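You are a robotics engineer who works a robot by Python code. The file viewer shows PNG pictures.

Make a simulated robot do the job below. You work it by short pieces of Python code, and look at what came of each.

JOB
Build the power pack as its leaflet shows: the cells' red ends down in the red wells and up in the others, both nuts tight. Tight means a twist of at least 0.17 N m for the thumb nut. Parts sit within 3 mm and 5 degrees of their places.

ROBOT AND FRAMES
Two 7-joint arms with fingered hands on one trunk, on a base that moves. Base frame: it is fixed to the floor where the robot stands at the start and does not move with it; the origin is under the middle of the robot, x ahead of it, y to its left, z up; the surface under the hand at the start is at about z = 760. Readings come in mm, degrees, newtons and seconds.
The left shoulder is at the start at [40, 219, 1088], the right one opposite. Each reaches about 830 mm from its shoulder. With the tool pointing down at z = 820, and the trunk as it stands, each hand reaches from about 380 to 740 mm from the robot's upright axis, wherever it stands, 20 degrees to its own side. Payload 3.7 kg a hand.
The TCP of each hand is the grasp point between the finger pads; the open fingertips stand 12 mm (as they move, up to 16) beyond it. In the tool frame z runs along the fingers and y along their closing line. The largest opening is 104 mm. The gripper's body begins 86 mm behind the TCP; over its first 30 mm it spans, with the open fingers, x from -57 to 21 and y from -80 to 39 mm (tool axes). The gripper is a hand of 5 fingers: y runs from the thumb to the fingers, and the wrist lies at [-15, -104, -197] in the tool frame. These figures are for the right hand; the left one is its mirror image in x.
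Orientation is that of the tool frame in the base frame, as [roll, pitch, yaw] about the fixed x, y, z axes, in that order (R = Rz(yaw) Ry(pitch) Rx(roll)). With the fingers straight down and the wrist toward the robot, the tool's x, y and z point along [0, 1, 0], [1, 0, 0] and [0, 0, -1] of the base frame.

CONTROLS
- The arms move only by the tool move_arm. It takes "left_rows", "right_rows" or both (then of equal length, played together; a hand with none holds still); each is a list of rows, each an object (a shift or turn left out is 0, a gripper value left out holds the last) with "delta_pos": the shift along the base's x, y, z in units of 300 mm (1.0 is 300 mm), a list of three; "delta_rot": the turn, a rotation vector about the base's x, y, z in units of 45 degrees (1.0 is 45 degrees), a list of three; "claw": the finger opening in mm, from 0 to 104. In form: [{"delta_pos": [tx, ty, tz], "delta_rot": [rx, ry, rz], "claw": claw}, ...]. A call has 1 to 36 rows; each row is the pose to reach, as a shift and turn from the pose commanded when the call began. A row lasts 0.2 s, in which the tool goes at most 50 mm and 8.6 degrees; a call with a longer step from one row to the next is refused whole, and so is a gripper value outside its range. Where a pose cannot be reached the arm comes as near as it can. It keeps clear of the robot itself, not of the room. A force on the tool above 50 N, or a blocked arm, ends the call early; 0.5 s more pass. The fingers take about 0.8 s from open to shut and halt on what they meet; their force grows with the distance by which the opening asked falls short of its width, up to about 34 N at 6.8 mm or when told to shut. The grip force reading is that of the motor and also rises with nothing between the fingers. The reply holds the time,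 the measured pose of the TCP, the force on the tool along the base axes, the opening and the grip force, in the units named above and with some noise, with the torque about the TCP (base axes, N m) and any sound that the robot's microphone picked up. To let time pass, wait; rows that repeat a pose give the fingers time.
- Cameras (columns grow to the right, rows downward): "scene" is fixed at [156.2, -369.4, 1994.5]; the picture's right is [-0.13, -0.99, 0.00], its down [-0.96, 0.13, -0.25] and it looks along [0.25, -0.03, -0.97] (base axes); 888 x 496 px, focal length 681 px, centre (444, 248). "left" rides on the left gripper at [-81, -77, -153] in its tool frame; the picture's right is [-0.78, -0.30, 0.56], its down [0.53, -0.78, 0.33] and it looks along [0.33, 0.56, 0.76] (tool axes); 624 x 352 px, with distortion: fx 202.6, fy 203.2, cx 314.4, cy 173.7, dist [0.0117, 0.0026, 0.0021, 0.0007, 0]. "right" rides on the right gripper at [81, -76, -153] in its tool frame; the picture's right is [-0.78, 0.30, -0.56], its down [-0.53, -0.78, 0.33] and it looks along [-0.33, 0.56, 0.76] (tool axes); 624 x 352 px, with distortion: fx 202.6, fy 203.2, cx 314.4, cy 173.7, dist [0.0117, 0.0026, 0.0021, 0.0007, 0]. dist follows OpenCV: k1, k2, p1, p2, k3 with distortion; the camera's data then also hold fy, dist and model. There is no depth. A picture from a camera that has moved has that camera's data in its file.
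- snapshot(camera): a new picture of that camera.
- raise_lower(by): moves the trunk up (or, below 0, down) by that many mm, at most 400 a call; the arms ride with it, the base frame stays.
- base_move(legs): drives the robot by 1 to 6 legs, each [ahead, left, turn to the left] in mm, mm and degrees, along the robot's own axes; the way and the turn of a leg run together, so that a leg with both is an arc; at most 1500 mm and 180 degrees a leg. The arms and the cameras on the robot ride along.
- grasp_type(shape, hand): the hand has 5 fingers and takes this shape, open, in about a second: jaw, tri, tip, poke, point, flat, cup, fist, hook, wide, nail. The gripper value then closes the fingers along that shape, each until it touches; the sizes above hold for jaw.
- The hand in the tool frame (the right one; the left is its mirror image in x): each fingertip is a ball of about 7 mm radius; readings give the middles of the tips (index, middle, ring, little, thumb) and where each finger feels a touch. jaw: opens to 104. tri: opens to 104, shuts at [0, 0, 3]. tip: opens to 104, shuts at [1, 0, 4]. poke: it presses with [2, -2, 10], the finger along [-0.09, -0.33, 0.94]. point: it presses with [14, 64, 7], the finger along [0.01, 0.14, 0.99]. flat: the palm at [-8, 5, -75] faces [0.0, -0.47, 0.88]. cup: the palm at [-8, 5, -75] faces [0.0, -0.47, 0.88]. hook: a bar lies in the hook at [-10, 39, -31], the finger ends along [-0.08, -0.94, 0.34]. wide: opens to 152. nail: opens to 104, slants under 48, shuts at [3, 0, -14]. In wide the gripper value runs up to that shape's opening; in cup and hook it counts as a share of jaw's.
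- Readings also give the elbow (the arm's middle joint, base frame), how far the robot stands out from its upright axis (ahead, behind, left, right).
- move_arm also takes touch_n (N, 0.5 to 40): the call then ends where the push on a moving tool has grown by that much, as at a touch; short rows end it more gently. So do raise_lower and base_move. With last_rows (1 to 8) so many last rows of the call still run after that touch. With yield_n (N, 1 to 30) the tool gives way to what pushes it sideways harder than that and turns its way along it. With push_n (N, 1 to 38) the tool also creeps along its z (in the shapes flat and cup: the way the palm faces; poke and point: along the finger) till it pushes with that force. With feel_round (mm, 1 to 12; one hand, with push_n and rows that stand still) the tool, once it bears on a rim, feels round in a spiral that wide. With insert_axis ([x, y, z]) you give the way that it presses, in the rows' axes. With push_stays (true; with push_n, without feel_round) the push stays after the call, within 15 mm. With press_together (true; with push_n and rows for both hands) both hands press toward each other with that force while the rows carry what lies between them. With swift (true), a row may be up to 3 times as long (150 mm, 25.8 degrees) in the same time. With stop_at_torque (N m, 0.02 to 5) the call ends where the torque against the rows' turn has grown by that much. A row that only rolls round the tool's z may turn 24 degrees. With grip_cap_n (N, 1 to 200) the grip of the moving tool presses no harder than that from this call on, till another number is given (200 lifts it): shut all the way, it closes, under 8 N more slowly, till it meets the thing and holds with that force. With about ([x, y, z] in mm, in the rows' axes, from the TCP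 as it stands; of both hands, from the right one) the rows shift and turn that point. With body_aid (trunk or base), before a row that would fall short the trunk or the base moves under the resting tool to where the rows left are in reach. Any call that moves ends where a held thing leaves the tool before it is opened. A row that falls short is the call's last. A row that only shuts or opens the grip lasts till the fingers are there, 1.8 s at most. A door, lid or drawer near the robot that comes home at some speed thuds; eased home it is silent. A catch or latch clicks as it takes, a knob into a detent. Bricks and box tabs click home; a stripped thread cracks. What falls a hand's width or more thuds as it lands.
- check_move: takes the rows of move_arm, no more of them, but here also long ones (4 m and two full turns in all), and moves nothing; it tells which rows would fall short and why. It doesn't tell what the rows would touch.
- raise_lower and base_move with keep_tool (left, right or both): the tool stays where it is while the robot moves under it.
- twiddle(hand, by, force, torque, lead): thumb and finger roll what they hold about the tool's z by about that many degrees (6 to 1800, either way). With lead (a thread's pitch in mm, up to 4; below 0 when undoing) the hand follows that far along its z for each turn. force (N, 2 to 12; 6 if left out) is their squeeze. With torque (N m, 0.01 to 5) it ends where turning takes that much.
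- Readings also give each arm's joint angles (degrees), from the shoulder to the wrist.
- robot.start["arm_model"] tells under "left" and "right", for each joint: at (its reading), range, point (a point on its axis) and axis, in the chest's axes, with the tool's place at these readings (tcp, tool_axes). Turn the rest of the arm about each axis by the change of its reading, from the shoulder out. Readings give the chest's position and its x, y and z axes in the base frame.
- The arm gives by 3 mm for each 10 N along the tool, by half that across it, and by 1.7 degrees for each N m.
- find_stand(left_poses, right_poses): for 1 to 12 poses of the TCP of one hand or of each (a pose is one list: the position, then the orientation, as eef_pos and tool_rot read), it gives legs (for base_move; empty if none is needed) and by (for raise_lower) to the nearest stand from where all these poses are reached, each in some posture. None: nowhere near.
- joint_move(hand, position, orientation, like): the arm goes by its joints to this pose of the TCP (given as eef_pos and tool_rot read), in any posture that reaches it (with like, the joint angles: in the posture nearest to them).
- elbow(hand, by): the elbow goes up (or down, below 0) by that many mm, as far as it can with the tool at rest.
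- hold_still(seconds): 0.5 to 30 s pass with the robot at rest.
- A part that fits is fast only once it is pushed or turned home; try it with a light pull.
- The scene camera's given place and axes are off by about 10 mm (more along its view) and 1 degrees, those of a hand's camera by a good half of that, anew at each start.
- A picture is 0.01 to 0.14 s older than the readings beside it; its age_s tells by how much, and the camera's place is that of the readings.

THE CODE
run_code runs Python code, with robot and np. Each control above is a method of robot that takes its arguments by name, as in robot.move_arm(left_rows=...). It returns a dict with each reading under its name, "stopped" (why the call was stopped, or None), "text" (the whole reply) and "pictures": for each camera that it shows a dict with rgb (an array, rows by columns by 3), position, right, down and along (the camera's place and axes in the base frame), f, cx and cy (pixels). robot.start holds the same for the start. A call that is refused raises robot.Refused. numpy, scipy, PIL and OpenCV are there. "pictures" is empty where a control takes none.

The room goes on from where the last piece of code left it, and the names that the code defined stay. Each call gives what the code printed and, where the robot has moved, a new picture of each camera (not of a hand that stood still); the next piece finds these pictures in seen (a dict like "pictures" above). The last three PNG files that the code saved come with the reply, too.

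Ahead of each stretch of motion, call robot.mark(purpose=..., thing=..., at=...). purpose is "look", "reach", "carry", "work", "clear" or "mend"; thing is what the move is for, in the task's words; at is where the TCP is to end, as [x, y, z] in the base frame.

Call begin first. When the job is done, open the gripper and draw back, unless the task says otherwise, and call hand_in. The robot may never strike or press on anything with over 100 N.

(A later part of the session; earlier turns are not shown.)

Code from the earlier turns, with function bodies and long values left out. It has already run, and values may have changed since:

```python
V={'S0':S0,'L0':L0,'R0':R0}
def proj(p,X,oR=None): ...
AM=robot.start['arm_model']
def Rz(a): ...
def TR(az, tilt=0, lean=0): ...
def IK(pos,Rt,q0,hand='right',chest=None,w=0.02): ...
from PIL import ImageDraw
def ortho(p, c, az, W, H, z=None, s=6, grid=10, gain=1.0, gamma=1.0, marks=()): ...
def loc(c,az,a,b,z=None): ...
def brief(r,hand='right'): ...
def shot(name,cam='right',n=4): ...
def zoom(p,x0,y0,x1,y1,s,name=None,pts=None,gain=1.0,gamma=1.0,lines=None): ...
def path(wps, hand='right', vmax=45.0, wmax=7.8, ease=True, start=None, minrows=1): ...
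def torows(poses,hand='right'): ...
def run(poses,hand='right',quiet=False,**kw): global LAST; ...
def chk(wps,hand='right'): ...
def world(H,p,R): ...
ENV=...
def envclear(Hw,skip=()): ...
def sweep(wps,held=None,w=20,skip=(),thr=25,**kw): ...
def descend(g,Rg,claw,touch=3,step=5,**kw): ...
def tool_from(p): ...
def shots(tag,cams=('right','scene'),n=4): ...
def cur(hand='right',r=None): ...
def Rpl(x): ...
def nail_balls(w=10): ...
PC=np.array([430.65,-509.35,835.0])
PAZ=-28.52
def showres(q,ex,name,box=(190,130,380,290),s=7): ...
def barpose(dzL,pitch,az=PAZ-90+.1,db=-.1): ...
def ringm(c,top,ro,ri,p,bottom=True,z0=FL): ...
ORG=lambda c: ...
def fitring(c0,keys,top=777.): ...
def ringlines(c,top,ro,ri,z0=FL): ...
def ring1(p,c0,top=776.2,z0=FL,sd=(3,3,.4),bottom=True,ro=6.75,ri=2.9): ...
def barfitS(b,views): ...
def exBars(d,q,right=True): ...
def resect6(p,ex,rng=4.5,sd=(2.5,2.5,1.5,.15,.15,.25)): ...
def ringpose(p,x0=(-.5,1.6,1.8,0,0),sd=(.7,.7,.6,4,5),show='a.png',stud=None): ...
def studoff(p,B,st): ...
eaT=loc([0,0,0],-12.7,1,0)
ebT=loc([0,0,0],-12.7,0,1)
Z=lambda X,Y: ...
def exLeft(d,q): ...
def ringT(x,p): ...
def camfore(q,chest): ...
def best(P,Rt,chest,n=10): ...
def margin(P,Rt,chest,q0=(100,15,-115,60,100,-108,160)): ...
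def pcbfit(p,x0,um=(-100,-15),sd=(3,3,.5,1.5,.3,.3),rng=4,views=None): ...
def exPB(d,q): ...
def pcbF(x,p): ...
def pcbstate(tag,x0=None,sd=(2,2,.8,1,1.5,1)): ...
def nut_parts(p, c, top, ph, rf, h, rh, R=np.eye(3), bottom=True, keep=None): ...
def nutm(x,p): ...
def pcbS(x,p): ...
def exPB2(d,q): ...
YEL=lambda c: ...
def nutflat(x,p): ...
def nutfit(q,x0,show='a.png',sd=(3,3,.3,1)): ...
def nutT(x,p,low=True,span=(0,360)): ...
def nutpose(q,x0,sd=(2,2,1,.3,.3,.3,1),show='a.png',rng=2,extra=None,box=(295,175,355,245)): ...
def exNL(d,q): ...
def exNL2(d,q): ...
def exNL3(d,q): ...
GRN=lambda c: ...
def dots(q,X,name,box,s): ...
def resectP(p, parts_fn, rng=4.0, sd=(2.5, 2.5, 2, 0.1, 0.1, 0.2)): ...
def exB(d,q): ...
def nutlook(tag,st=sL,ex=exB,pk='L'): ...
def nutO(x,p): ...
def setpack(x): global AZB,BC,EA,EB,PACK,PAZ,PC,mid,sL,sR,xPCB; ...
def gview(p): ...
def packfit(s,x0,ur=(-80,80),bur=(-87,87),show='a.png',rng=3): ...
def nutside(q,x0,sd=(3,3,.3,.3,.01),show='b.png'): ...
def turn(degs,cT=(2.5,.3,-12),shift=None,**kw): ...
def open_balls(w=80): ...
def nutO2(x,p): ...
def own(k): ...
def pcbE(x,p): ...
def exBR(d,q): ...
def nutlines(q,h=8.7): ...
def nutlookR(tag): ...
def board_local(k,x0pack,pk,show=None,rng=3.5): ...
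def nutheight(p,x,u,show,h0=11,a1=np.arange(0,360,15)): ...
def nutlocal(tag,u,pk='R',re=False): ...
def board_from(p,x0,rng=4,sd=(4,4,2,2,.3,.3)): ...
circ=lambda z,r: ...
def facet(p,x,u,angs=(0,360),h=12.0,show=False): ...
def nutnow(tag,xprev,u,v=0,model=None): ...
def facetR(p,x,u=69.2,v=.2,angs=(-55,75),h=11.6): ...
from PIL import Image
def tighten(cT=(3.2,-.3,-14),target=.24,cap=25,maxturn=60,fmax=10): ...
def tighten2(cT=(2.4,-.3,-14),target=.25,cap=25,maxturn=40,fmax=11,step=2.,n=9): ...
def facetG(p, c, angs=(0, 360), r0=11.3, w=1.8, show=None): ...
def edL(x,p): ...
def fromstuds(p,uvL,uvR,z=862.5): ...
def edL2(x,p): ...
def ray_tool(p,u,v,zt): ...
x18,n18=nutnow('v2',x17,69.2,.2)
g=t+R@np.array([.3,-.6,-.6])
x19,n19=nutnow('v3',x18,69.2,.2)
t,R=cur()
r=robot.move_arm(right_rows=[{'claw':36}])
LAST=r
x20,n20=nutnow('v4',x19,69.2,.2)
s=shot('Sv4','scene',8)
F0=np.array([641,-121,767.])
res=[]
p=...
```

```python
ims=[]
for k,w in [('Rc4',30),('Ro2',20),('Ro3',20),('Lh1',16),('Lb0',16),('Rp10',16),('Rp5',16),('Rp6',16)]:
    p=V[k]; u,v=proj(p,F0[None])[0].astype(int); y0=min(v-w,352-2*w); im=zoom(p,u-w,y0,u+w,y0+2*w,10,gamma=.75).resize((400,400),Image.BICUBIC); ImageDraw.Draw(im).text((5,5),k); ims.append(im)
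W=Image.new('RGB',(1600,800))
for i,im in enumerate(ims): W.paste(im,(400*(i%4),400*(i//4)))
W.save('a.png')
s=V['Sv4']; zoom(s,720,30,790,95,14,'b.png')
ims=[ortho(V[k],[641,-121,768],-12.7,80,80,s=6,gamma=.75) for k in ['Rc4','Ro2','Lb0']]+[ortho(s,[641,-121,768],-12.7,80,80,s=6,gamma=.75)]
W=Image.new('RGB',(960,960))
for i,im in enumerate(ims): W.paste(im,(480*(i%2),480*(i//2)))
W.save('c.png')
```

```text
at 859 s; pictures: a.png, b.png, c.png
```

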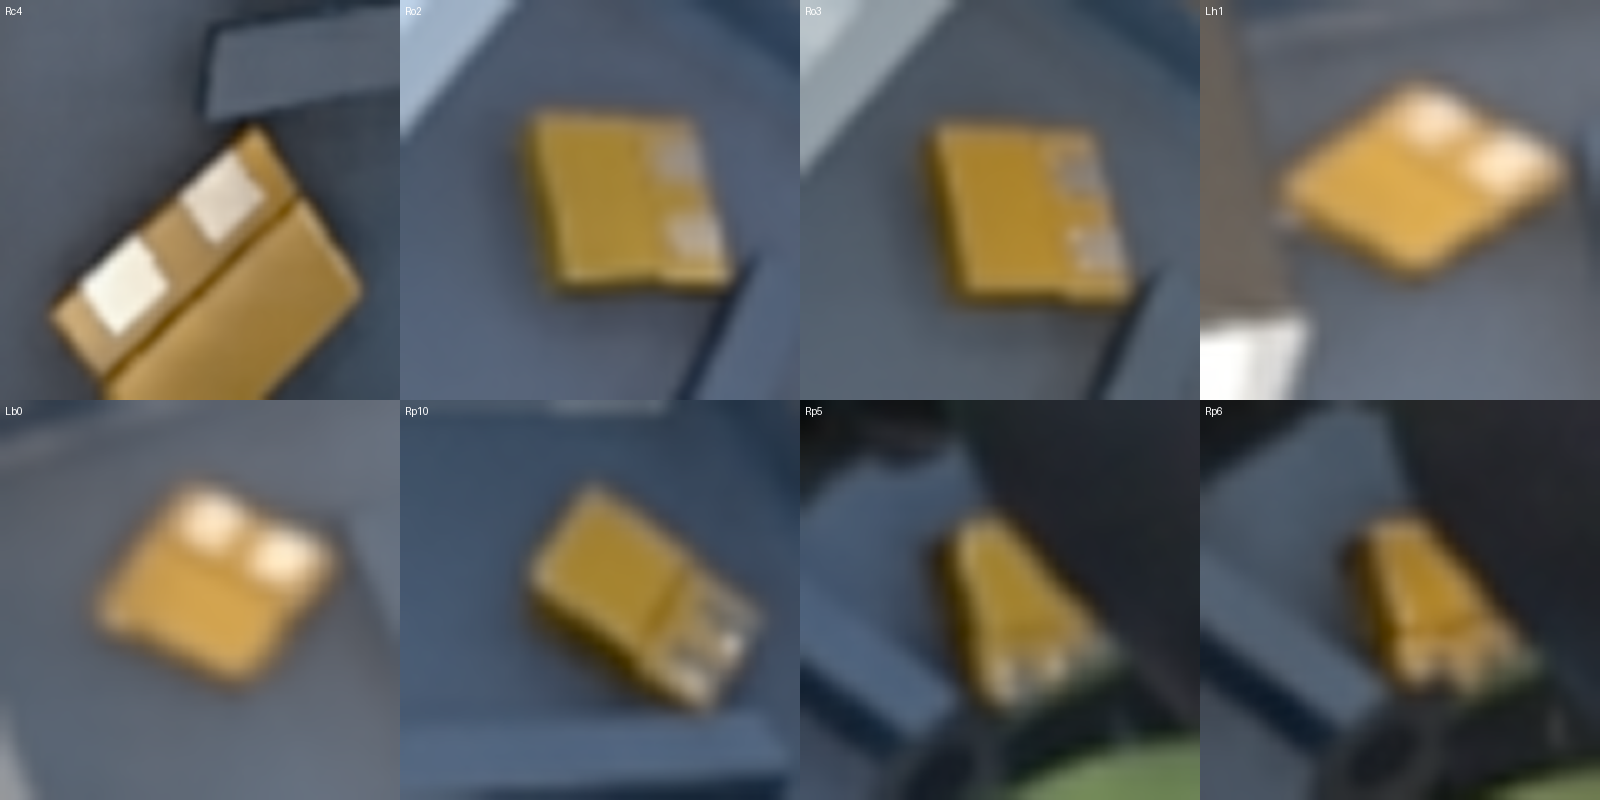

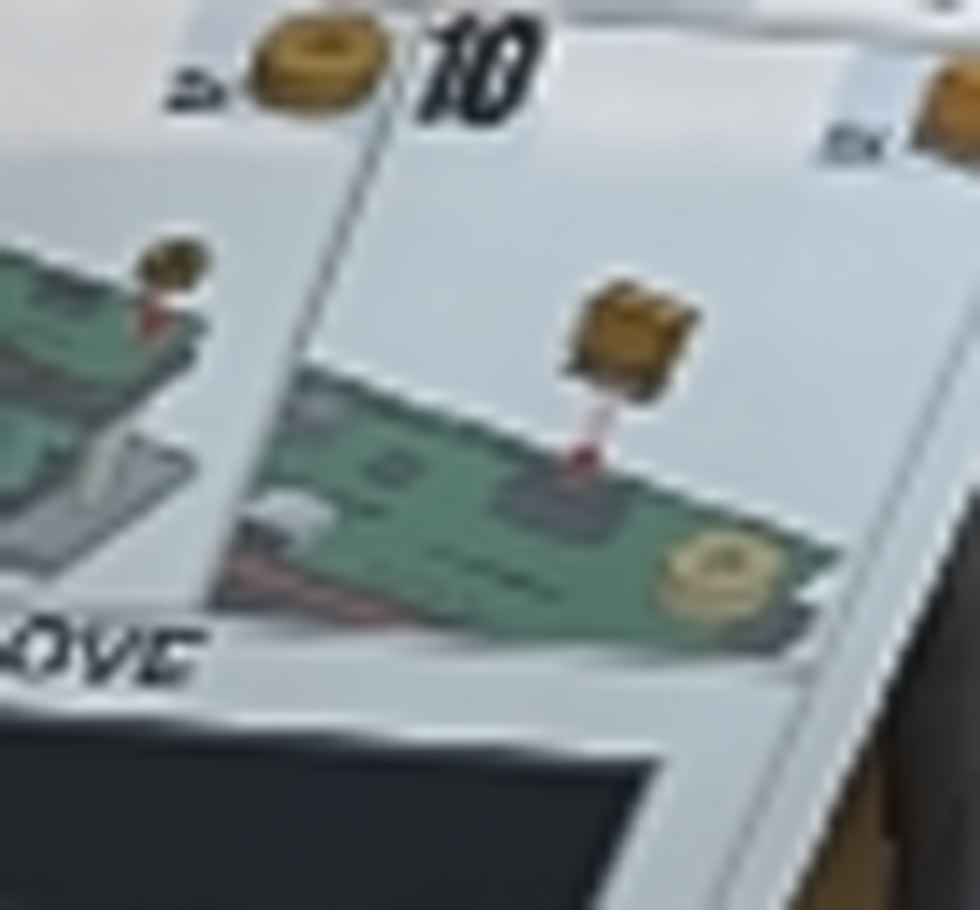

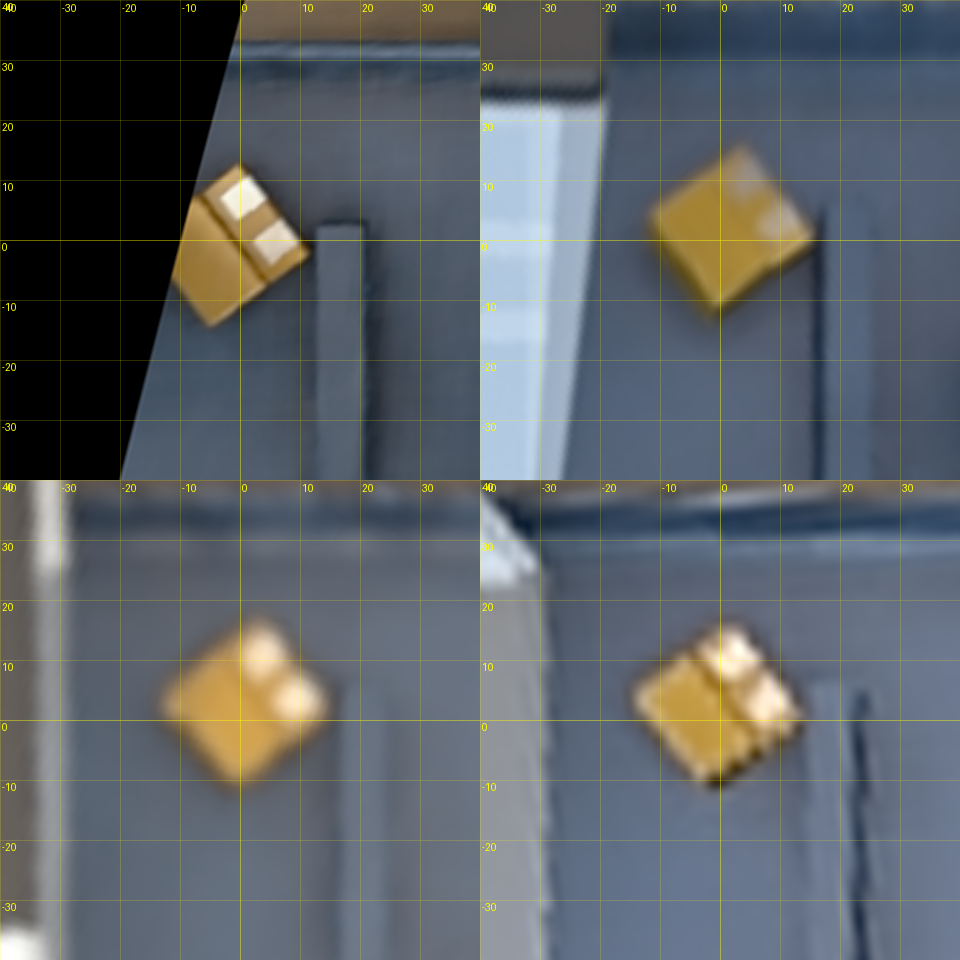

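```python
s=V['Sv4']
ortho(s,loc([641,-121,0],-12.7,-20,-100,768),-12.7,300,320,s=3.2,grid=20).save('a.png')
for k,e in ENV.items(): print(k,e)
```

```text
studL ('c', array([ 496.5 , -466.46,  862.79]), 3, 863.5)
studR ('c', array([ 413.89, -579.34,  862.79]), 3, 863.5)
cover ('b', array([650.2,  -3. , 871.7]), -12.7, 87.5, 43, 872)
handle ('b', array([650.18,  -2.97, 871.72]), -12.7, 42, 8, 897)
holder ('b', array([ 455.2, -522.9,    0. ]), np.float64(-36.19871457637213), 56, 30, 782.5)
tray ('b', array([530., -70.,   0.]), -12.5, 215, 150, 784)
bin ('b', array([ 830., -250.,    0.]), -12.5, 350, 140, 880)
table ('b', array([ 600., -450.,    0.]), -12.5, 650, 310, 763.2)
F4 ('c', array([ 442.63, -565.65,  782.3 ]), 9, 837.5)
F3 ('c', array([ 459.14, -543.1 ,  782.3 ]), 9, 837.5)
F1 ('c', array([ 492.15, -498.  ,  782.3 ]), 9, 837.5)
F2 ('c', array([ 475.64, -520.55,  782.3 ]), 9, 837.5)
N1 ('c', array([ 467.76, -480.15,  782.3 ]), 9, 838)
N2 ('c', array([ 451.26, -502.7 ,  782.3 ]), 9, 838)
N3 ('c', array([ 434.75, -525.25,  782.3 ]), 9, 838)
N4 ('c', array([ 418.25, -547.81,  782.3 ]), 9, 838)
base ('b', array([ 455.2, -522.9,    0. ]), np.float64(-36.19871457637213), 87, 45.5, 772.75)
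tubeL ('c', array([ 496.5 , -466.46,  862.79]), 7.5, 829)
tubeR ('c', array([ 413.89, -579.34,  862.79]), 7.5, 829)
plate ('b', array([ 455.2, -522.9,    0. ]), np.float64(-36.19871457637213), 79, 30, 843)
ribR ('b', array([ 552.42, -121.66,  774.05]), -12.7, 4, 90, 772)
rib3 ('b', array([ 537.47, -187.99,  774.05]), -12.7, 4, 90, 772)
pcb ('b', array([ 455.2, -522.9,    0. ]), np.float64(-36.30922546438829), 79, 30, 851)
socket ('b', array([ 445.34, -553.09,    0.  ]), np.float64(-36.30922546438829), 12, 5, 861)
nutL ('c', array([ 496.5 , -466.46,  862.79]), 12, 861)
at 859 s; pictures: a.png
```

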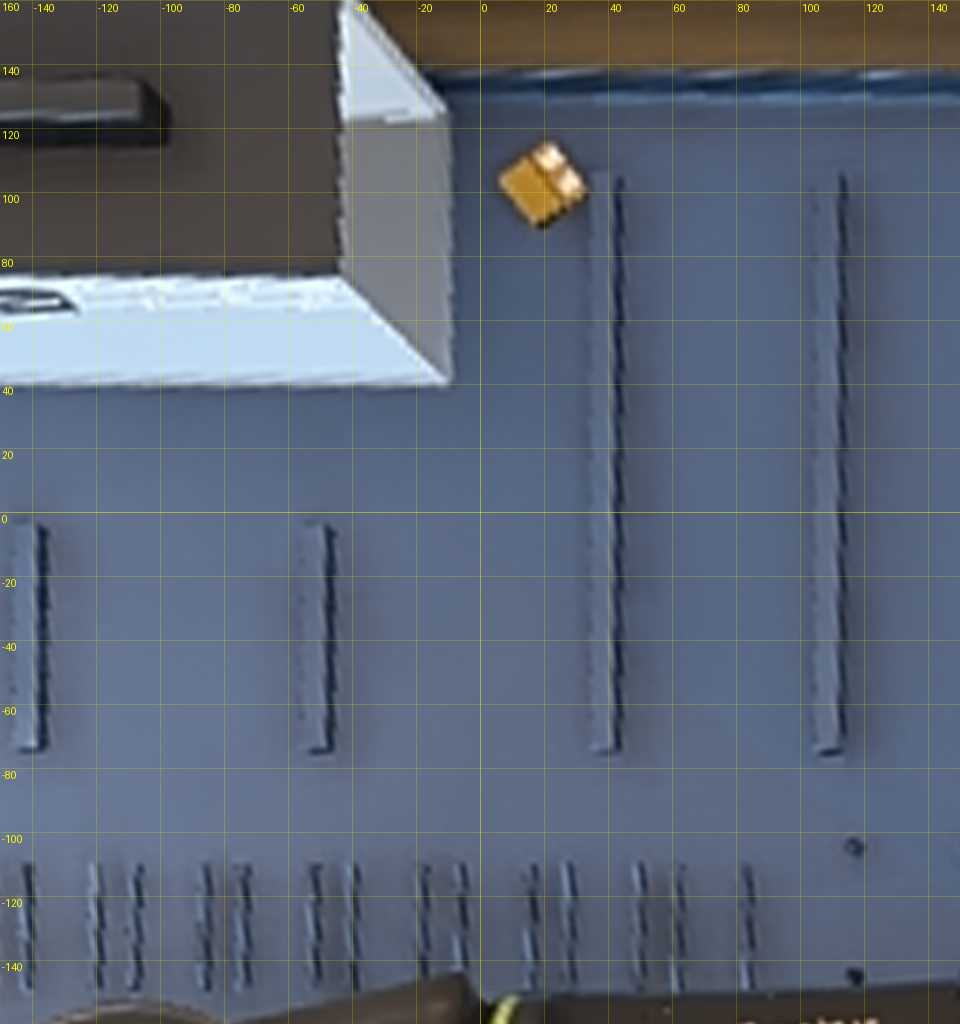

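```python
F0=np.array([641,-121,0.]); TL=lambda a,b,z:loc(F0,-12.7,a,b,z)
xb=np.r_[452.5,-526.8,849.0,-129.65,0,0]; SK=xb[:3]+Rpl(xb)@[30,10,0]; print(SK)
def tcp_for(P,R,off): return np.array(P,float)-R@np.array(off,float)
Rd=TR(-15,-6,-8); Rp=TR(23.3,35); Rv=TR(-12.7,-22)
POS={'drag0':(tcp_for(TL(-3,0,778),Rd,[-.6,46.6,4.2]),Rd),'drag1':(tcp_for(TL(-20,-135,778),Rd,[-.6,46.6,4.2]),Rd),'pick':(tcp_for(TL(-22,-138,772),Rp,[2.5,0,-14]),Rp),
 'piv':(tcp_for(TL(5,-135,785),Rv,[2.5,0,-14]),Rv),'ins-':(tcp_for(SK+[0,0,18],TR(-129.65),[2.5,0,-14]),TR(-129.65)),'ins+':(tcp_for(SK+[0,0,18],TR(50.35),[2.5,0,-14]),TR(50.35)),
 'cov':(np.array([650,-3,887.]),TR(-12.7)),'covup':(np.array([640,-30,1000.]),TR(-12.7)),'cov2':(np.array([452,-526,1005.]),TR(-39.6)),'cov3':(np.array([452,-526,895.]),TR(-39.6))}
print(AM['right']['range'])
q0=np.array(LAST['right_joint angles'])
for cy in (-153,-80,0):
  for cz in (997,1088):
    out=[]
    for k,(P,R) in POS.items():
        best=None
        for qs in (q0,[100,60,-90,80,60,-50,40],[90,70,-90,100,40,-60,0]):
            s_=IK(P,R,np.array(qs,float),chest=[0,cy,cz])
            if best is None or (s_[1]+s_[2]*3-min(s_[3],15)*.05)<(best[1]+best[2]*3-min(best[3],15)*.05): best=s_
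        out.append('%s %.0f/%.0f/m%.0f'%(k,best[1],best[2],best[3]))
    print(cy,cz,' | '.join(out))
```

```text
[ 441.06 -556.28  849.  ]
[[-66.0, 170.0], [-23.0, 147.0], [-147.0, 147.0], [2.0, 144.0], [-164.0, 164.0], [-115.0, 115.0], [-172.0, 172.0]]
-153 997 drag0 0/0/m27 | drag1 0/0/m26 | pick 0/0/m16 | piv 0/0/m35 | ins- 0/0/m4 | ins+ 0/0/m40 | cov 16/5/m0 | covup 14/4/m0 | cov2 0/0/m12 | cov3 0/0/m19
-153 1088 drag0 0/0/m25 | drag1 0/0/m26 | pick 0/0/m16 | piv 0/0/m37 | ins- 0/0/m9 | ins+ 0/0/m47 | cov 14/4/m0 | covup 5/2/m0 | cov2 0/0/m18 | cov3 0/0/m24
-80 997 drag0 0/0/m38 | drag1 0/0/m33 | pick 0/0/m25 | piv 0/0/m33 | ins- 0/0/m2 | ins+ 0/0/m34 | cov 0/0/m8 | covup 0/0/m9 | cov2 0/0/m13 | cov3 0/0/m23
-80 1088 drag0 0/0/m38 | drag1 0/0/m32 | pick 0/0/m23 | piv 0/0/m39 | ins- 0/0/m7 | ins+ 0/0/m41 | cov 0/0/m10 | covup 0/0/m16 | cov2 0/0/m21 | cov3 0/0/m30
0 997 drag0 0/0/m39 | drag1 0/0/m32 | pick 0/0/m26 | piv 0/0/m28 | ins- 0/0/m2 | ins+ 0/0/m25 | cov 0/0/m26 | covup 0/0/m27 | cov2 0/0/m17 | cov3 0/0/m30
0 1088 drag0 0/0/m43 | drag1 0/0/m33 | pick 0/0/m25 | piv 0/0/m34 | ins- 0/0/m9 | ins+ 0/0/m32 | cov 0/0/m27 | covup 0/0/m31 | cov2 0/0/m27 | cov3 0/0/m41
at 859 s; pictures: none, as the robot has not moved
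```

```python
tl,Rl=cur('left'); tr,Rr=cur('right'); print(tl,tr)
back=-np.array([np.cos(np.radians(-62)),np.sin(np.radians(-62)),0])
wl=[(tl+[0,0,16]+4*back,Rl,None),(tl+[0,0,50]+50*back,Rl,None),(np.array([365,-160,880.]),TR(-35,0,8),None),(np.array([420,140,960.]),TR(0),None)]
Rd=TR(-15,-6,-8)
wr=[(tr+[0,0,24],Rr,36),(tr+[15,20,55],Rz(6)@Rr,50),(np.array([500,-430,905.]),TR(-33,-3,-4),80),(np.array([585,-250,905.]),Rd,80)]
pl=path(wl,'left',vmax=40); pr=path(wr,'right',vmax=30); print(len(pl),len(pr))
def both(pl,pr,delay=0):
    pr=[(*cur('right'),None)]*delay+pr; n=max(len(pl),len(pr)); pl=pl+[pl[-1]]*(n-len(pl)); pr=pr+[pr[-1]]*(n-len(pr))
    return dict(left_rows=torows(pl,'left'),right_rows=torows(pr,'right'))
rows=both(pl,pr); print(robot.check_move(**rows)['text'].split('\n')[0])
for k in range(0,len(pl),2): print(pl[k][0].round(),pr[min(k,len(pr)-1)][0].round())
sweep(wr,w=80,skip=('nutL',))
```

```text
[ 364.54 -415.42  725.18] [ 407.18 -581.62  844.81]
17 15
every row is in reach
[ 361. -409.  747.] [ 407. -582.  863.]
[ 342. -349.  790.] [ 429. -552.  901.]
[ 348. -281.  828.] [ 460. -502.  904.]
[ 358. -210.  861.] [ 489. -450.  905.]
[ 368. -137.  888.] [ 517. -397.  905.]
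[380. -64. 912.] [ 543. -344.  905.]
[393.  10. 933.] [ 568. -290.  905.]
[408.  85. 950.] [ 585. -250.  905.]
[420. 140. 960.] [ 585. -250.  905.]
clear {'studR': (21.7, 0.02), 'plate': (21.3, 0.02), 'pcb': (14.9, 0.02)} rows 11
at 859 s; pictures: scene
```

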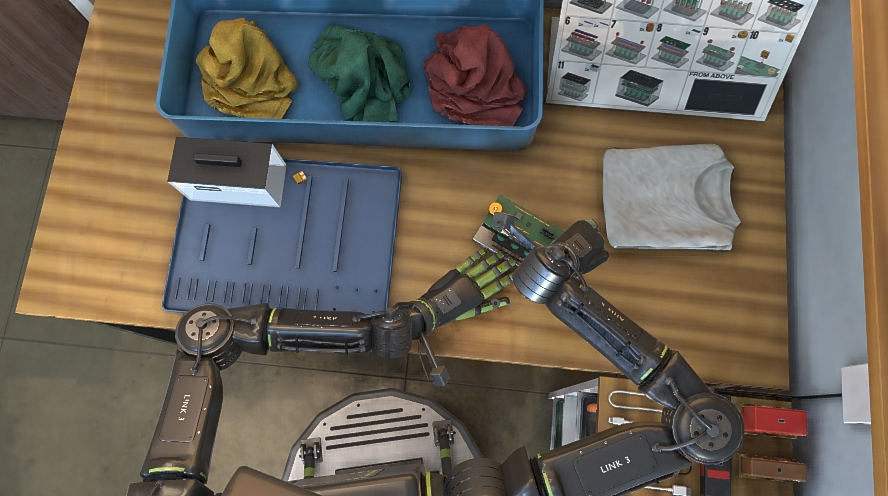

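```python
pl=[(tl+[0,0,9],Rl,None),(tl+[0,0,20],Rl,None)]+path([(tl+[0,0,50]+45*back,Rl,None)]+wl[2:],'left',vmax=42,start=(tl+[0,0,20],Rl))
pr=[(tr+[0,0,10],Rr,36),(tr+[0,0,24],Rr,36)]+path(wr[1:],'right',vmax=30,start=(tr+[0,0,24],Rr))
robot.mark(purpose='clear',thing='power pack base and thumb nuts',at=[585,-250,905])
r=robot.move_arm(**both(pl,pr)); LAST=r; brief(r); brief(r,'left')
shots('w0',['right','scene'],4)
if not r['stopped']:
    robot.mark(purpose='reach',thing='fuse',at=[585,-120,905])
    r=robot.base_move(legs=[[0,130,0]]); LAST=r; brief(r); print(r['robot x, y, heading'])
    shots('w1',['right','scene'],6)
    ims=[ortho(V[k],[641,-121,770],-12.7,100,100,s=5,gamma=.75) for k in ['Rw1','Sw1']]
    W=Image.new('RGB',(1000,500)); W.paste(ims[0],(0,0)); W.paste(ims[1],(500,0)); W.save('a.png')
```

```text
t 863.6 stopped: None | pos [584.0, -250.2, 906.6] rot [-171.8, -5.6, 75.0] F [0.7, 0.1, 0.1] T [0.04, 0.01, -0.01] w 81.8 gf 0.1
  q [113.6, 25.1, -104.6, 81.6, 86.0, -74.5, 73.6] tips [-0.2, 47.4, 4.3] [-0.6, -48.5, 3.4] chest [2.0, -150.7, 996.4]
  >> left joints allow a turn about the tool's z of: [160.0, -140.0]
  >> right joints allow a turn about the tool's z of: [80.0, -110.0]
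t 863.6 stopped: None | pos [421.4, 147.0, 948.0] rot [-176.3, 0.3, 90.6] F [-1.4, 0.0, 0.1] T [0.01, 0.03, -0.01] w 0.0 gf 0.2
  q [94.6, 70.6, -62.3, 120.0, 82.0, -95.0, 47.5] tips [-10.9, 92.4, -20.4] [-39.6, 57.4, -46.9] chest [2.0, -150.7, 996.4]
  >> left joints allow a turn about the tool's z of: [160.0, -140.0]
  >> right joints allow a turn about the tool's z of: [80.0, -110.0]
t 865.4 stopped: None | pos [584.7, -119.7, 905.0] rot [-171.8, -5.5, 75.1] F [0.8, -0.2, 0.5] T [0.0, 0.02, 0.04] w 81.8 gf 0.1
  q [113.6, 25.2, -104.6, 81.6, 86.0, -74.5, 73.5] tips [-0.2, 47.4, 4.3] [-0.6, -48.5, 3.4] chest [2.0, -19.9, 996.3]
[-1.5, -25.3, -0.3]
at 865 s; pictures: scene, right, left, a.png
```

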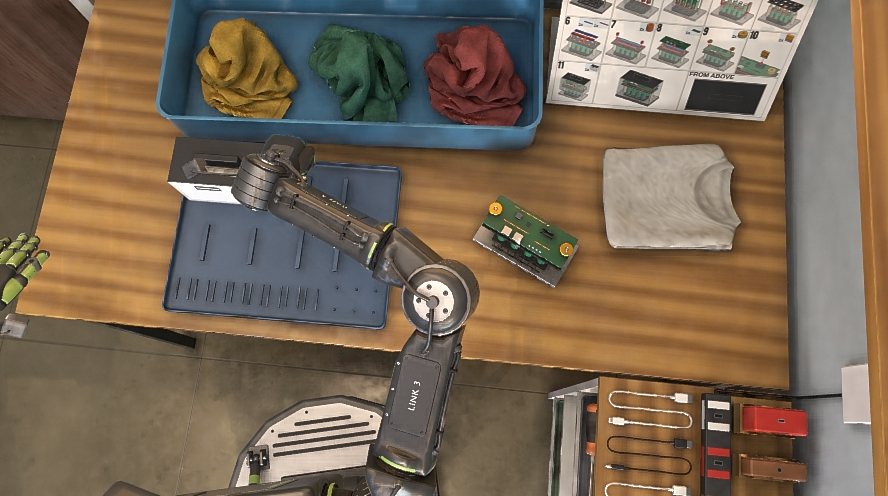

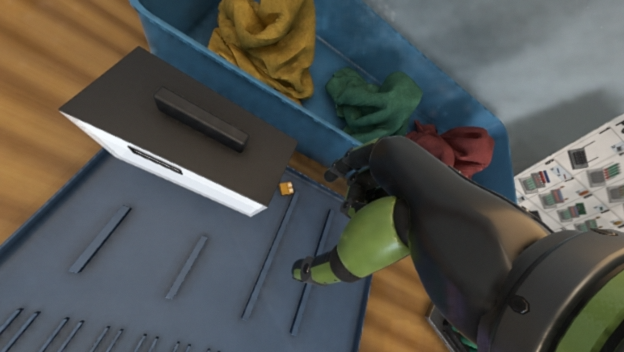

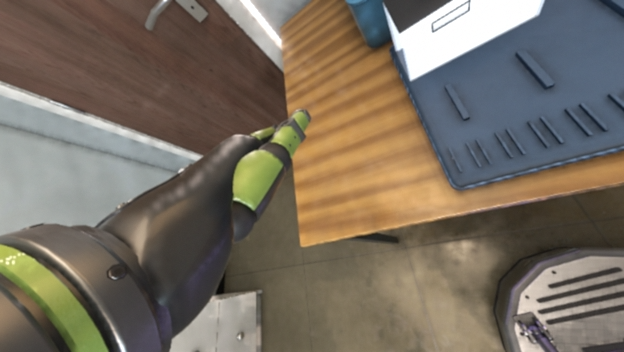

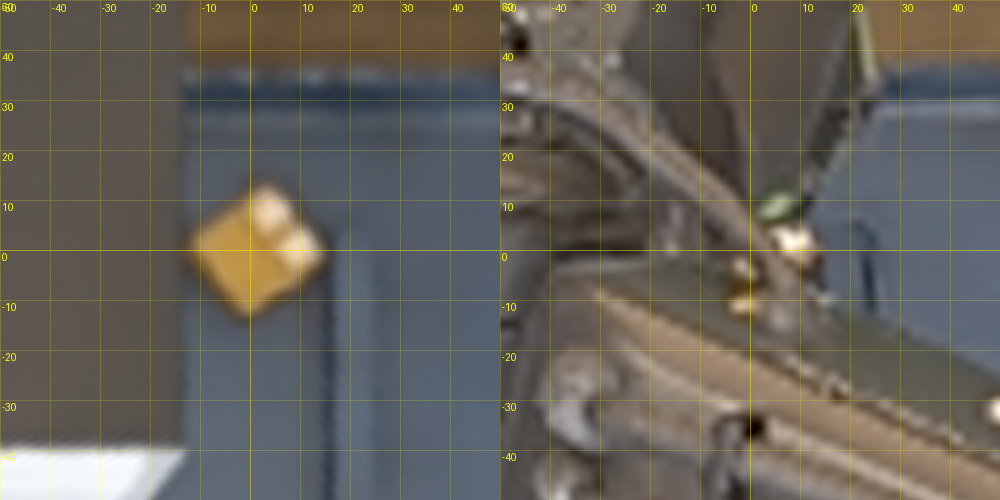

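```python
ENV0=dict(ENV); ENV.pop('tray',None)
ENV['ribL']=('b',TL(-72,-139,0),-12.7,4,37,772); ENV['rimF']=('b',TL(-60,31,0),-12.7,215,3,784); ENV['rimN']=('b',TL(-60,-262,0),-12.7,215,3,784); ENV['floor']=('b',TL(-60,-115,0),-12.7,215,145,764.7); ENV['cellribs']=('b',TL(-90,-230,0),-12.7,160,20,771)
Rd=TR(3,-6,-8); IT=np.array([-.6,47.2,4.3])
def sweepH(wps,H,skip=(),thr=25,**kw):
    best={}; ps=path(wps,vmax=6,wmax=2,ease=False,**kw)
    for k,(p,R,c) in enumerate(ps):
        for n,v in envclear(world(H,p,R),skip).items():
            if v<best.get(n,(thr,))[0]: best[n]=(round(float(v),1),round((k+1)/len(ps),2))
    print('clear',best)
hov=tcp_for(TL(-1.5,-2,800),Rd,IT); d0=tcp_for(TL(-2.5,-2,778),Rd,IT); d1=tcp_for(TL(-9,-62,778),Rd,IT); d2=tcp_for(TL(-21,-137,778),Rd,IT)
H80=open_balls(80)
sweepH([(hov+[0,0,50],Rd,80),(hov,Rd,80),(d0,Rd,80),(d1,Rd,80),(d2,Rd,80)],H80); print(hov); chk([(hov+[0,0,50],Rd,80),(hov,Rd,80),(d0,Rd,80),(d1,Rd,80),(d2,Rd,80)])
s=V['Sw1']; PACK=packfit(s,PACK); print(PACK,PC,PAZ)
```

```text
clear {'cover': (10.2, 0.75), 'ribR': (12.3, 0.75), 'rimF': (17.4, 0.48), 'floor': (6.2, 0.5), 'table': (7.7, 0.5), 'cellribs': (13.3, 1.0), 'rimN': (22.5, 1.0)}
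[ 593.33 -122.05  810.83]
every row is in reach
fit [ 23.76 -16.63 -11.17] +- [0.12 0.12 0.13] n [36, 55] rms 0.34
[ 23.76 -16.63 -11.17] [ 454.41 -525.98  835.  ] -39.69427035522429
at 865 s; pictures: scene, a.png
```

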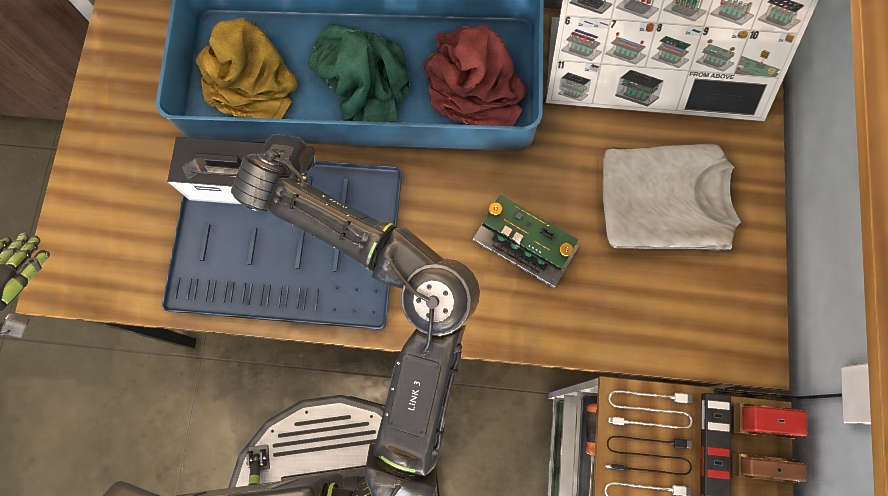

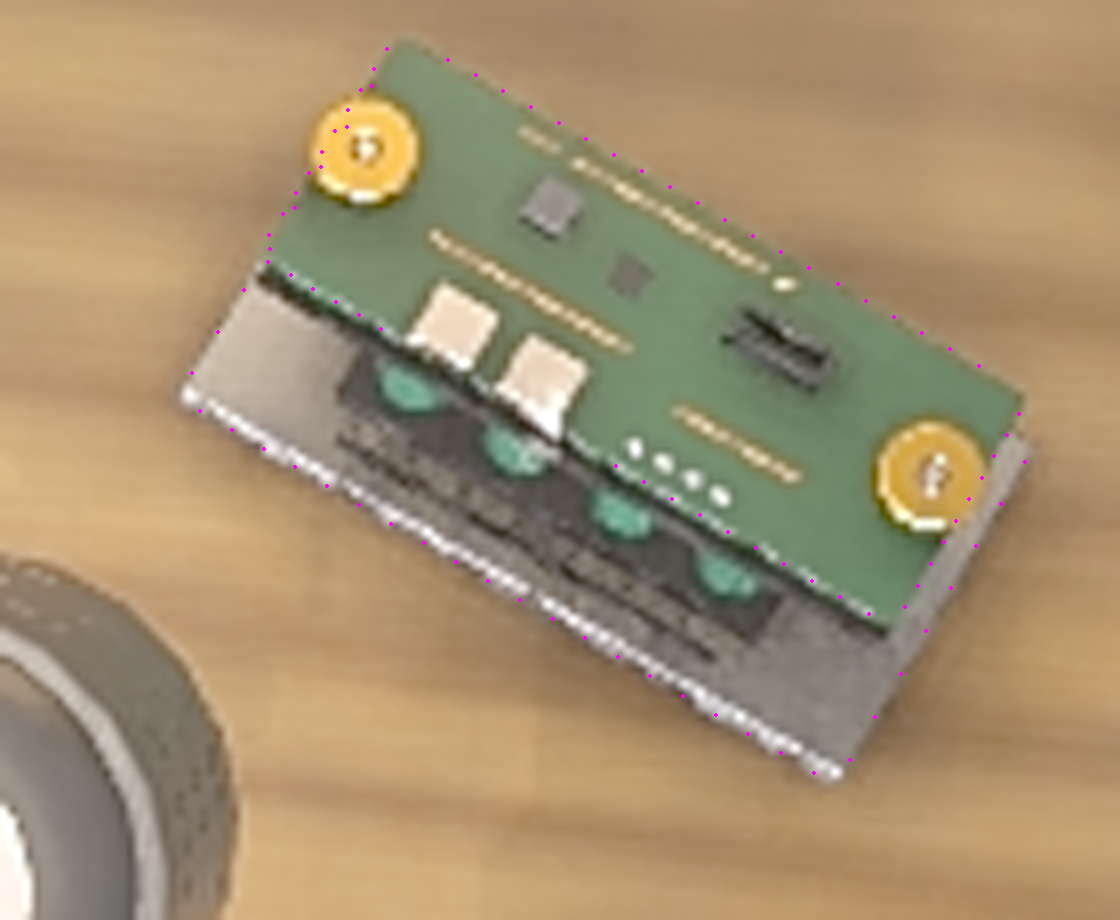

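```python
hov=tcp_for(TL(-1.5,-2,792),Rd,IT)
robot.mark(purpose='reach',thing='fuse',at=d0.round(0).tolist())
r=run(path([(hov+[0,0,55],TR(-3,-6,-8),80),(hov,Rd,80)],vmax=28))
shots('w2',['right','scene'],6); p=V['Rw2']; p['rt']=tool_from(p); t,R=p['rt']
tip=t+R@(np.array(LAST['right_fingertips'][0])+[-1.3,0,0]); print(tip)
W=Image.new('RGB',(1200,600)); W.paste(ortho(p,[641,-121,770.5],-12.7,75,75,s=8,gamma=.75,marks=[(tip,2),(tip,7)]),(0,0)); W.paste(zoom(p,290,135,365,210,8,gamma=.7),(600,0)); W.save('a.png')
```

```text
t 866.7 stopped: None | pos [593.2, -122.8, 802.3] rot [-172.0, -5.9, 92.8] F [-0.3, 0.3, -0.8] T [-0.01, 0.0, 0.0] w 81.8 gf 0.0
  q [101.8, 28.8, -106.1, 82.8, 80.8, -58.8, 57.5] tips [-0.2, 47.4, 4.3] [-0.6, -48.5, 3.4] chest [2.2, -22.0, 996.7]
  >> right joints allow a turn about the tool's z of: [90.0, -90.0]
[ 640.33 -121.77  790.02]
at 867 s; pictures: scene, right, a.png
```

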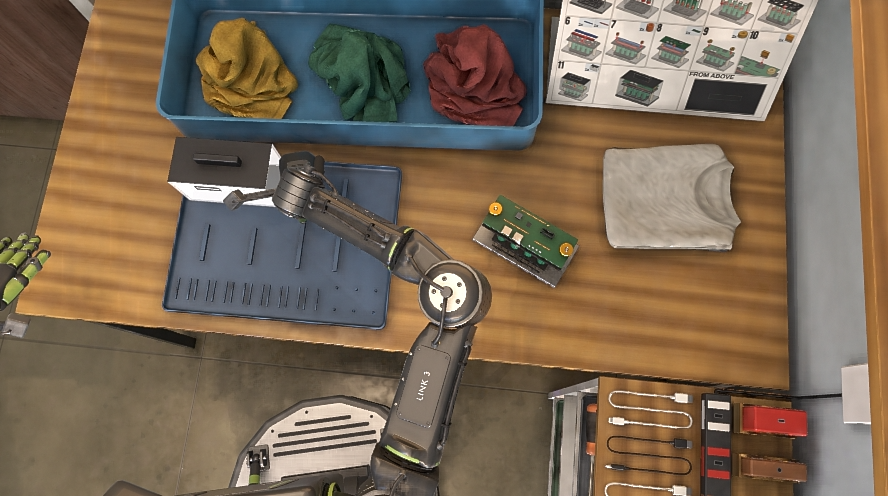

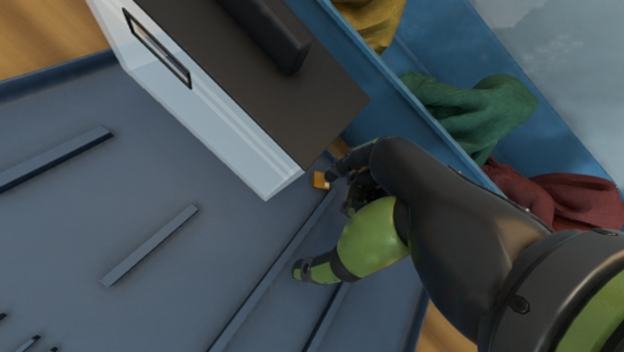

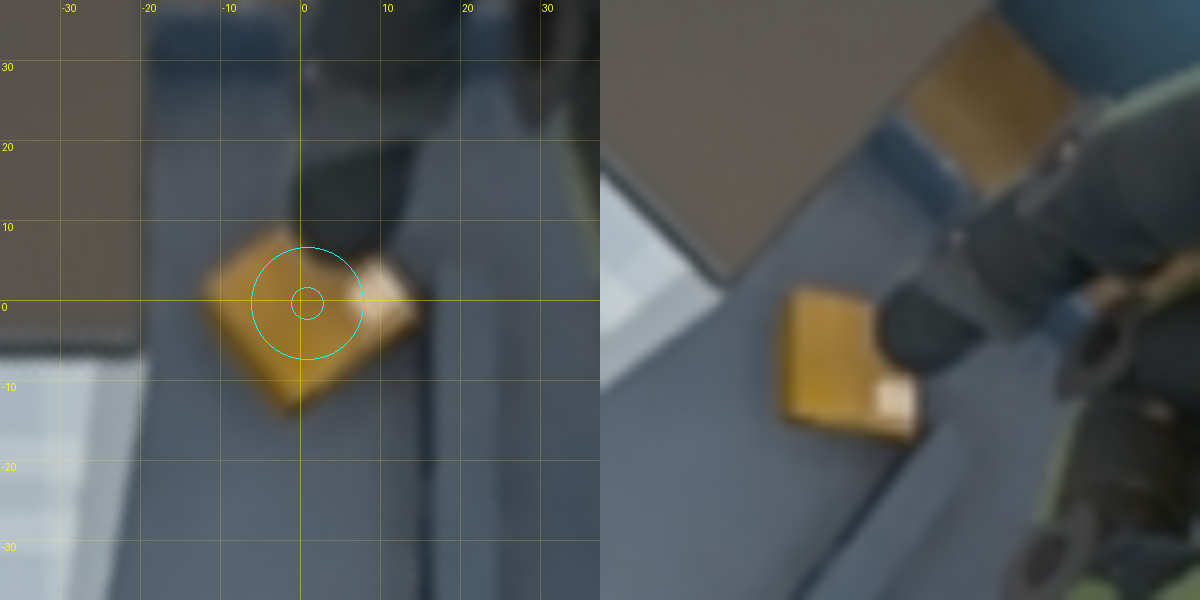

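```python
t,R=cur(); g=t+eaT*(-3.0)+ebT*(-1.0)+[0,0,-17]
r=descend(g,R,80,touch=1.5,step=3.5)
if r['stopped']:
    t,R=cur(); tip=t+R@IT; print('tip',tip)
    e=t-19*eaT-135*ebT
    robot.mark(purpose='carry',thing='fuse',at=e.round(0).tolist())
    ps=path([(t-2.5*eaT-25*ebT,R,80),(t-4*eaT-70*ebT,R,80)],vmax=9)
    r=run(ps,push_n=2.5,insert_axis=[0,0,-1])
shots('w3',['right','scene'],4); p=V['Rw3']; zoom(p,290,135,365,210,9,'a.png',gamma=.7)
```

```text
t 868.5 stopped: stopped in row 5 (right hand): the force on the tool changed by as much as was asked; the commanded pose now lies on the row's line, as far along as the tool got | pos [592.5, -120.6, 788.7] rot [-172.0, -5.8, 92.7] F [-0.5, 0.1, 1.2] T [0.04, -0.02, 0.01] w 81.7 gf 0.0
  q [100.4, 28.4, -106.5, 82.8, 79.1, -57.8, 58.8] tips [-0.2, 47.4, 4.3] [-0.6, -48.5, 3.4] chest [2.0, -21.9, 996.7]
  >> right_touch: [[3.6, 51.6, 10.8], -, -, -, -]
  >> right joints allow a turn about the tool's z of: [90.0, -90.0]
  >> stopped in row 5 (right hand): the force on the tool changed by as much as was asked; the commanded pose now lies on the row's line, as far along as the tool got
tip [ 639.14 -116.93  776.94]
t 870.7 stopped: None | pos [526.2, -101.7, 787.2] rot [-172.4, -5.9, 92.8] F [-0.4, -1.3, 1.8] T [-0.04, -0.15, -0.02] w 80.7 gf 0.1
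  q [102.2, 32.3, -106.6, 100.4, 71.8, -61.9, 73.8] tips [0.2, 45.3, 4.4] [-0.6, -48.5, 3.4] chest [1.0, -21.1, 997.3]
  >> right_touch: [[0.2, 49.8, 11.6], -, -, -, -]
  >> right joints allow a turn about the tool's z of: [120.0, -140.0]
at 871 s; pictures: scene, right, a.png
```

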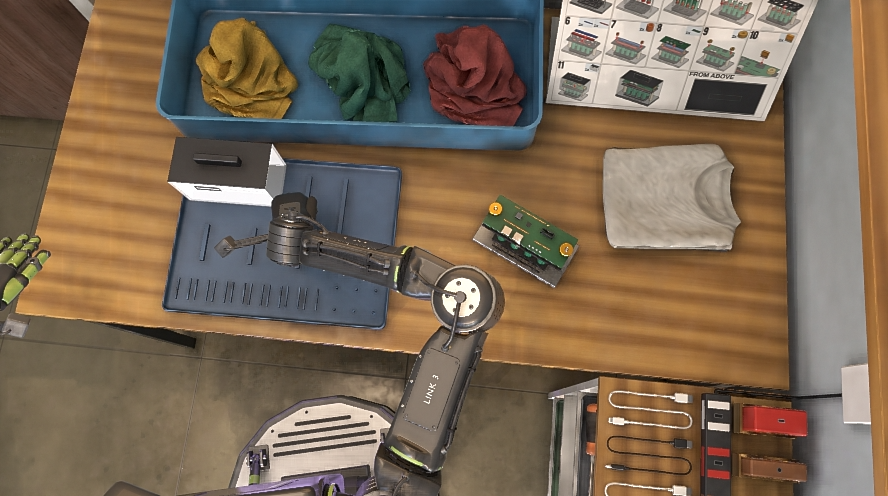

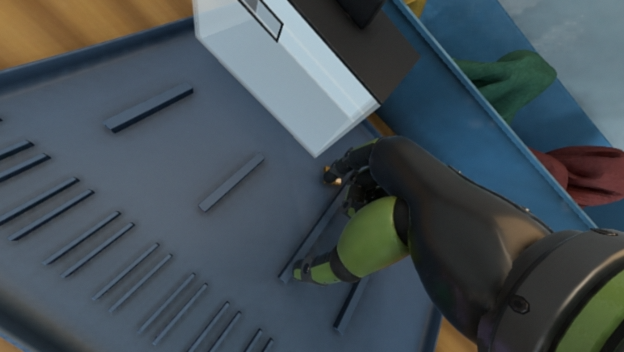

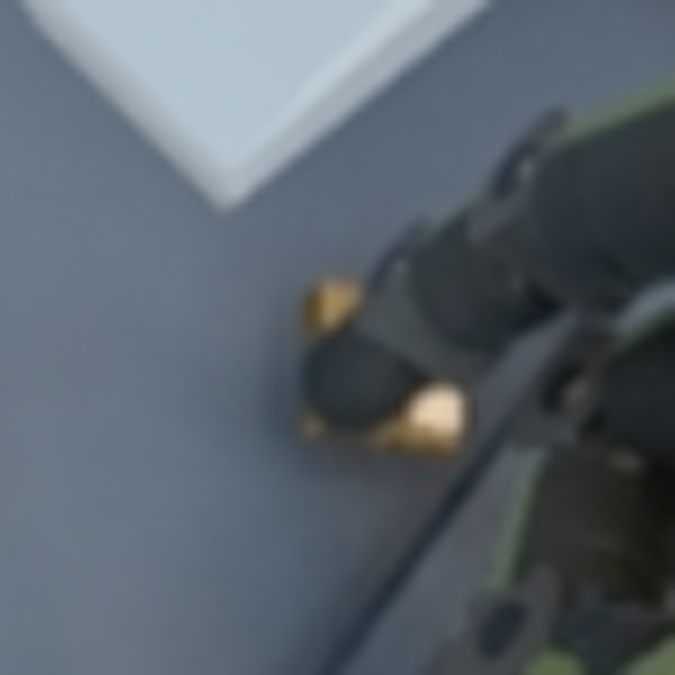

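```python
p=shot('Rw3','right',8); p['rt']=tool_from(p); t,R=p['rt']
tip=t+R@(np.array(LAST['right_fingertips'][0])+[-1.3,0,0]); print(tip,(tip-F0)@eaT,(tip-F0)@ebT)
W=Image.new('RGB',(1200,600)); W.paste(ortho(p,np.r_[tip[:2],769.5],-12.7,60,60,s=10,gamma=.75,marks=[(tip,1),(tip,7)]),(0,0))
p2=V['Rw2']; W.paste(ortho(p2,[641,-121,769.5],-12.7,60,60,s=10,gamma=.75),(600,0)); W.save('a.png')
```

```text
[ 570.76 -100.05  776.9 ] -4.992485713860426 -73.12648145250186
at 871 s; pictures: a.png
```

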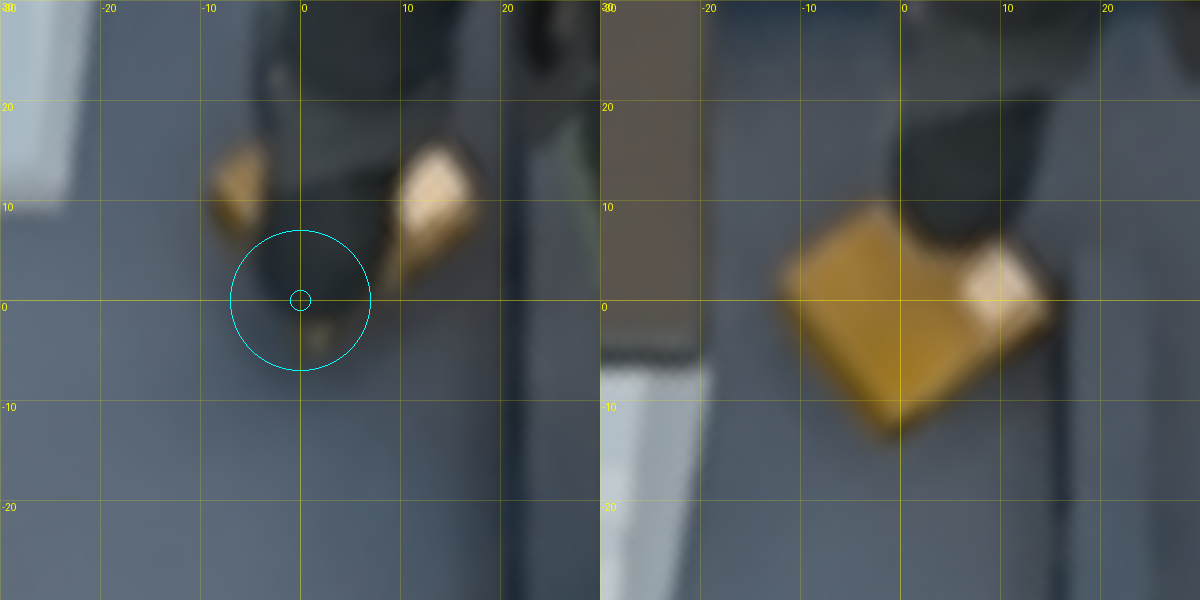

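```python
for tau in (30,35,40):
  for a,b in [(-12,-105),(-12,-115),(-15,-125),(-18,-135)]:
    Rp=TR(23.3,tau); P=TL(a-6.5*.81,b-6.5*.59,772.2); tp=tcp_for(P,Rp,[2.5,0,-14])
    c=envclear(world(nail_balls(30),tp,Rp)); print(tau,a,b,{k:round(float(v),1) for k,v in c.items() if v<30})
for tau in (-15,-20,-25,-30):
    Rv=TR(-12.7,tau); tp=tcp_for(TL(6,-125,781),Rv,[2.5,0,-14]); c=envclear(world(nail_balls(19),tp,Rv)); print(tau,{k:round(float(v),1) for k,v in c.items() if v<30})
```

```text
30 -12 -105 {'cover': 9.1, 'table': 1.6, 'ribR': 5.1, 'ribL': 24.5, 'floor': 0.1}
30 -12 -115 {'cover': 19.1, 'table': 1.6, 'ribR': 5.1, 'ribL': 18.8, 'floor': 0.1}
30 -15 -125 {'cover': 29.1, 'table': 1.6, 'ribR': 7.4, 'ribL': 13.8, 'floor': 0.1}
30 -18 -135 {'table': 1.6, 'ribR': 10.1, 'ribL': 11.8, 'floor': 0.1, 'cellribs': 24.3}
35 -12 -105 {'cover': 10.2, 'table': 1.5, 'ribR': 5.2, 'ribL': 23.0, 'floor': 0.0}
35 -12 -115 {'cover': 20.2, 'table': 1.5, 'ribR': 5.2, 'ribL': 17.2, 'floor': 0.0}
35 -15 -125 {'table': 1.5, 'ribR': 7.7, 'ribL': 12.4, 'floor': 0.0}
35 -18 -135 {'table': 1.5, 'ribR': 10.5, 'ribL': 10.4, 'floor': 0.0, 'cellribs': 23.5}
40 -12 -105 {'cover': 11.2, 'table': 1.4, 'ribR': 5.4, 'ribL': 21.3, 'rimN': 18.2, 'floor': -0.1}
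40 -12 -115 {'cover': 21.2, 'table': 1.4, 'ribR': 5.4, 'ribL': 15.4, 'rimN': 18.3, 'floor': -0.1}
40 -15 -125 {'table': 1.4, 'ribR': 7.9, 'ribL': 10.8, 'rimN': 20.1, 'floor': -0.1}
40 -18 -135 {'table': 1.4, 'ribR': 10.9, 'ribL': 9.0, 'rimN': 23.9, 'floor': -0.1, 'cellribs': 22.5}
-15 {'table': 11.0, 'ribR': 6.9, 'floor': 9.5}
-20 {'table': 11.0, 'ribR': 6.9, 'rib3': 25.9, 'floor': 9.5}
-25 {'table': 11.0, 'ribR': 6.9, 'rib3': 21.6, 'floor': 9.5}
-30 {'table': 11.1, 'ribR': 6.8, 'rib3': 17.8, 'floor': 9.6}
at 871 s; pictures: none, as the robot has not moved
```

```python
t,R=cur(); g=t+3.5*eaT+10.5*ebT
robot.mark(purpose='reach',thing='fuse',at=g.round(0).tolist())
r=run([(t+[0,0,5],R,80),(g+[0,0,5.5],R,80)],quiet=True)
r=descend(g+[0,0,-3],R,80,touch=1.5,step=2.8)
if r['stopped']:
    t,R=cur(); e=t-15*eaT-64*ebT
    robot.mark(purpose='carry',thing='fuse',at=e.round(0).tolist())
    r=run(path([(t-3*eaT-25*ebT,R,80),(e,R,80)],vmax=9),push_n=2.5,insert_axis=[0,0,-1])
p=shot('Rw4','right',8); p['rt']=tool_from(p); t,R=p['rt']
tip=t+R@(np.array(LAST['right_fingertips'][0])+[-1.3,0,0]); print(tip,(tip-F0)@eaT,(tip-F0)@ebT)
ortho(p,np.r_[tip[:2],769.5],-12.7,70,70,s=10,gamma=.75,marks=[(tip,1),(tip,7)]).save('a.png')
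```

```text
t 873.0 stopped: stopped in row 3 (right hand): the force on the tool changed by as much as was asked; the commanded pose now lies on the row's line, as far along as the tool got | pos [536.8, -107.1, 787.8] rot [-172.3, -6.0, 93.0] F [-0.2, -0.5, 0.2] T [-0.01, 0.01, 0.01] w 81.7 gf 0.0
  q [101.6, 32.5, -106.1, 98.0, 72.7, -61.0, 70.7] tips [0.2, 47.1, 4.4] [-0.6, -48.5, 3.4] chest [1.3, -21.1, 997.2]
  >> right_touch: [[1.9, 52.1, 11.0], -, -, -, -]
  >> right joints allow a turn about the tool's z of: [120.0, -130.0]
  >> stopped in row 3 (right hand): the force on the tool changed by as much as was asked; the commanded pose now lies on the row's line, as far along as the tool got
t 875.2 stopped: None | pos [477.0, -79.0, 787.8] rot [-172.7, -6.0, 93.1] F [0.0, 0.1, 3.1] T [0.0, -0.16, -0.03] w 80.1 gf 0.1
  q [102.1, 32.1, -105.2, 110.6, 67.5, -66.4, 84.0] tips [-0.3, 46.2, 4.2] [-0.6, -48.5, 3.4] chest [0.9, -21.1, 997.2]
  >> right_touch: [[1.5, 50.0, 11.1], -, -, -, -]
  >> right joints allow a turn about the tool's z of: [130.0, -200.0]
[523.3  -77.1  776.67] -16.94694259570725 -124.47209634134286
at 875 s; pictures: scene, right, a.png
```

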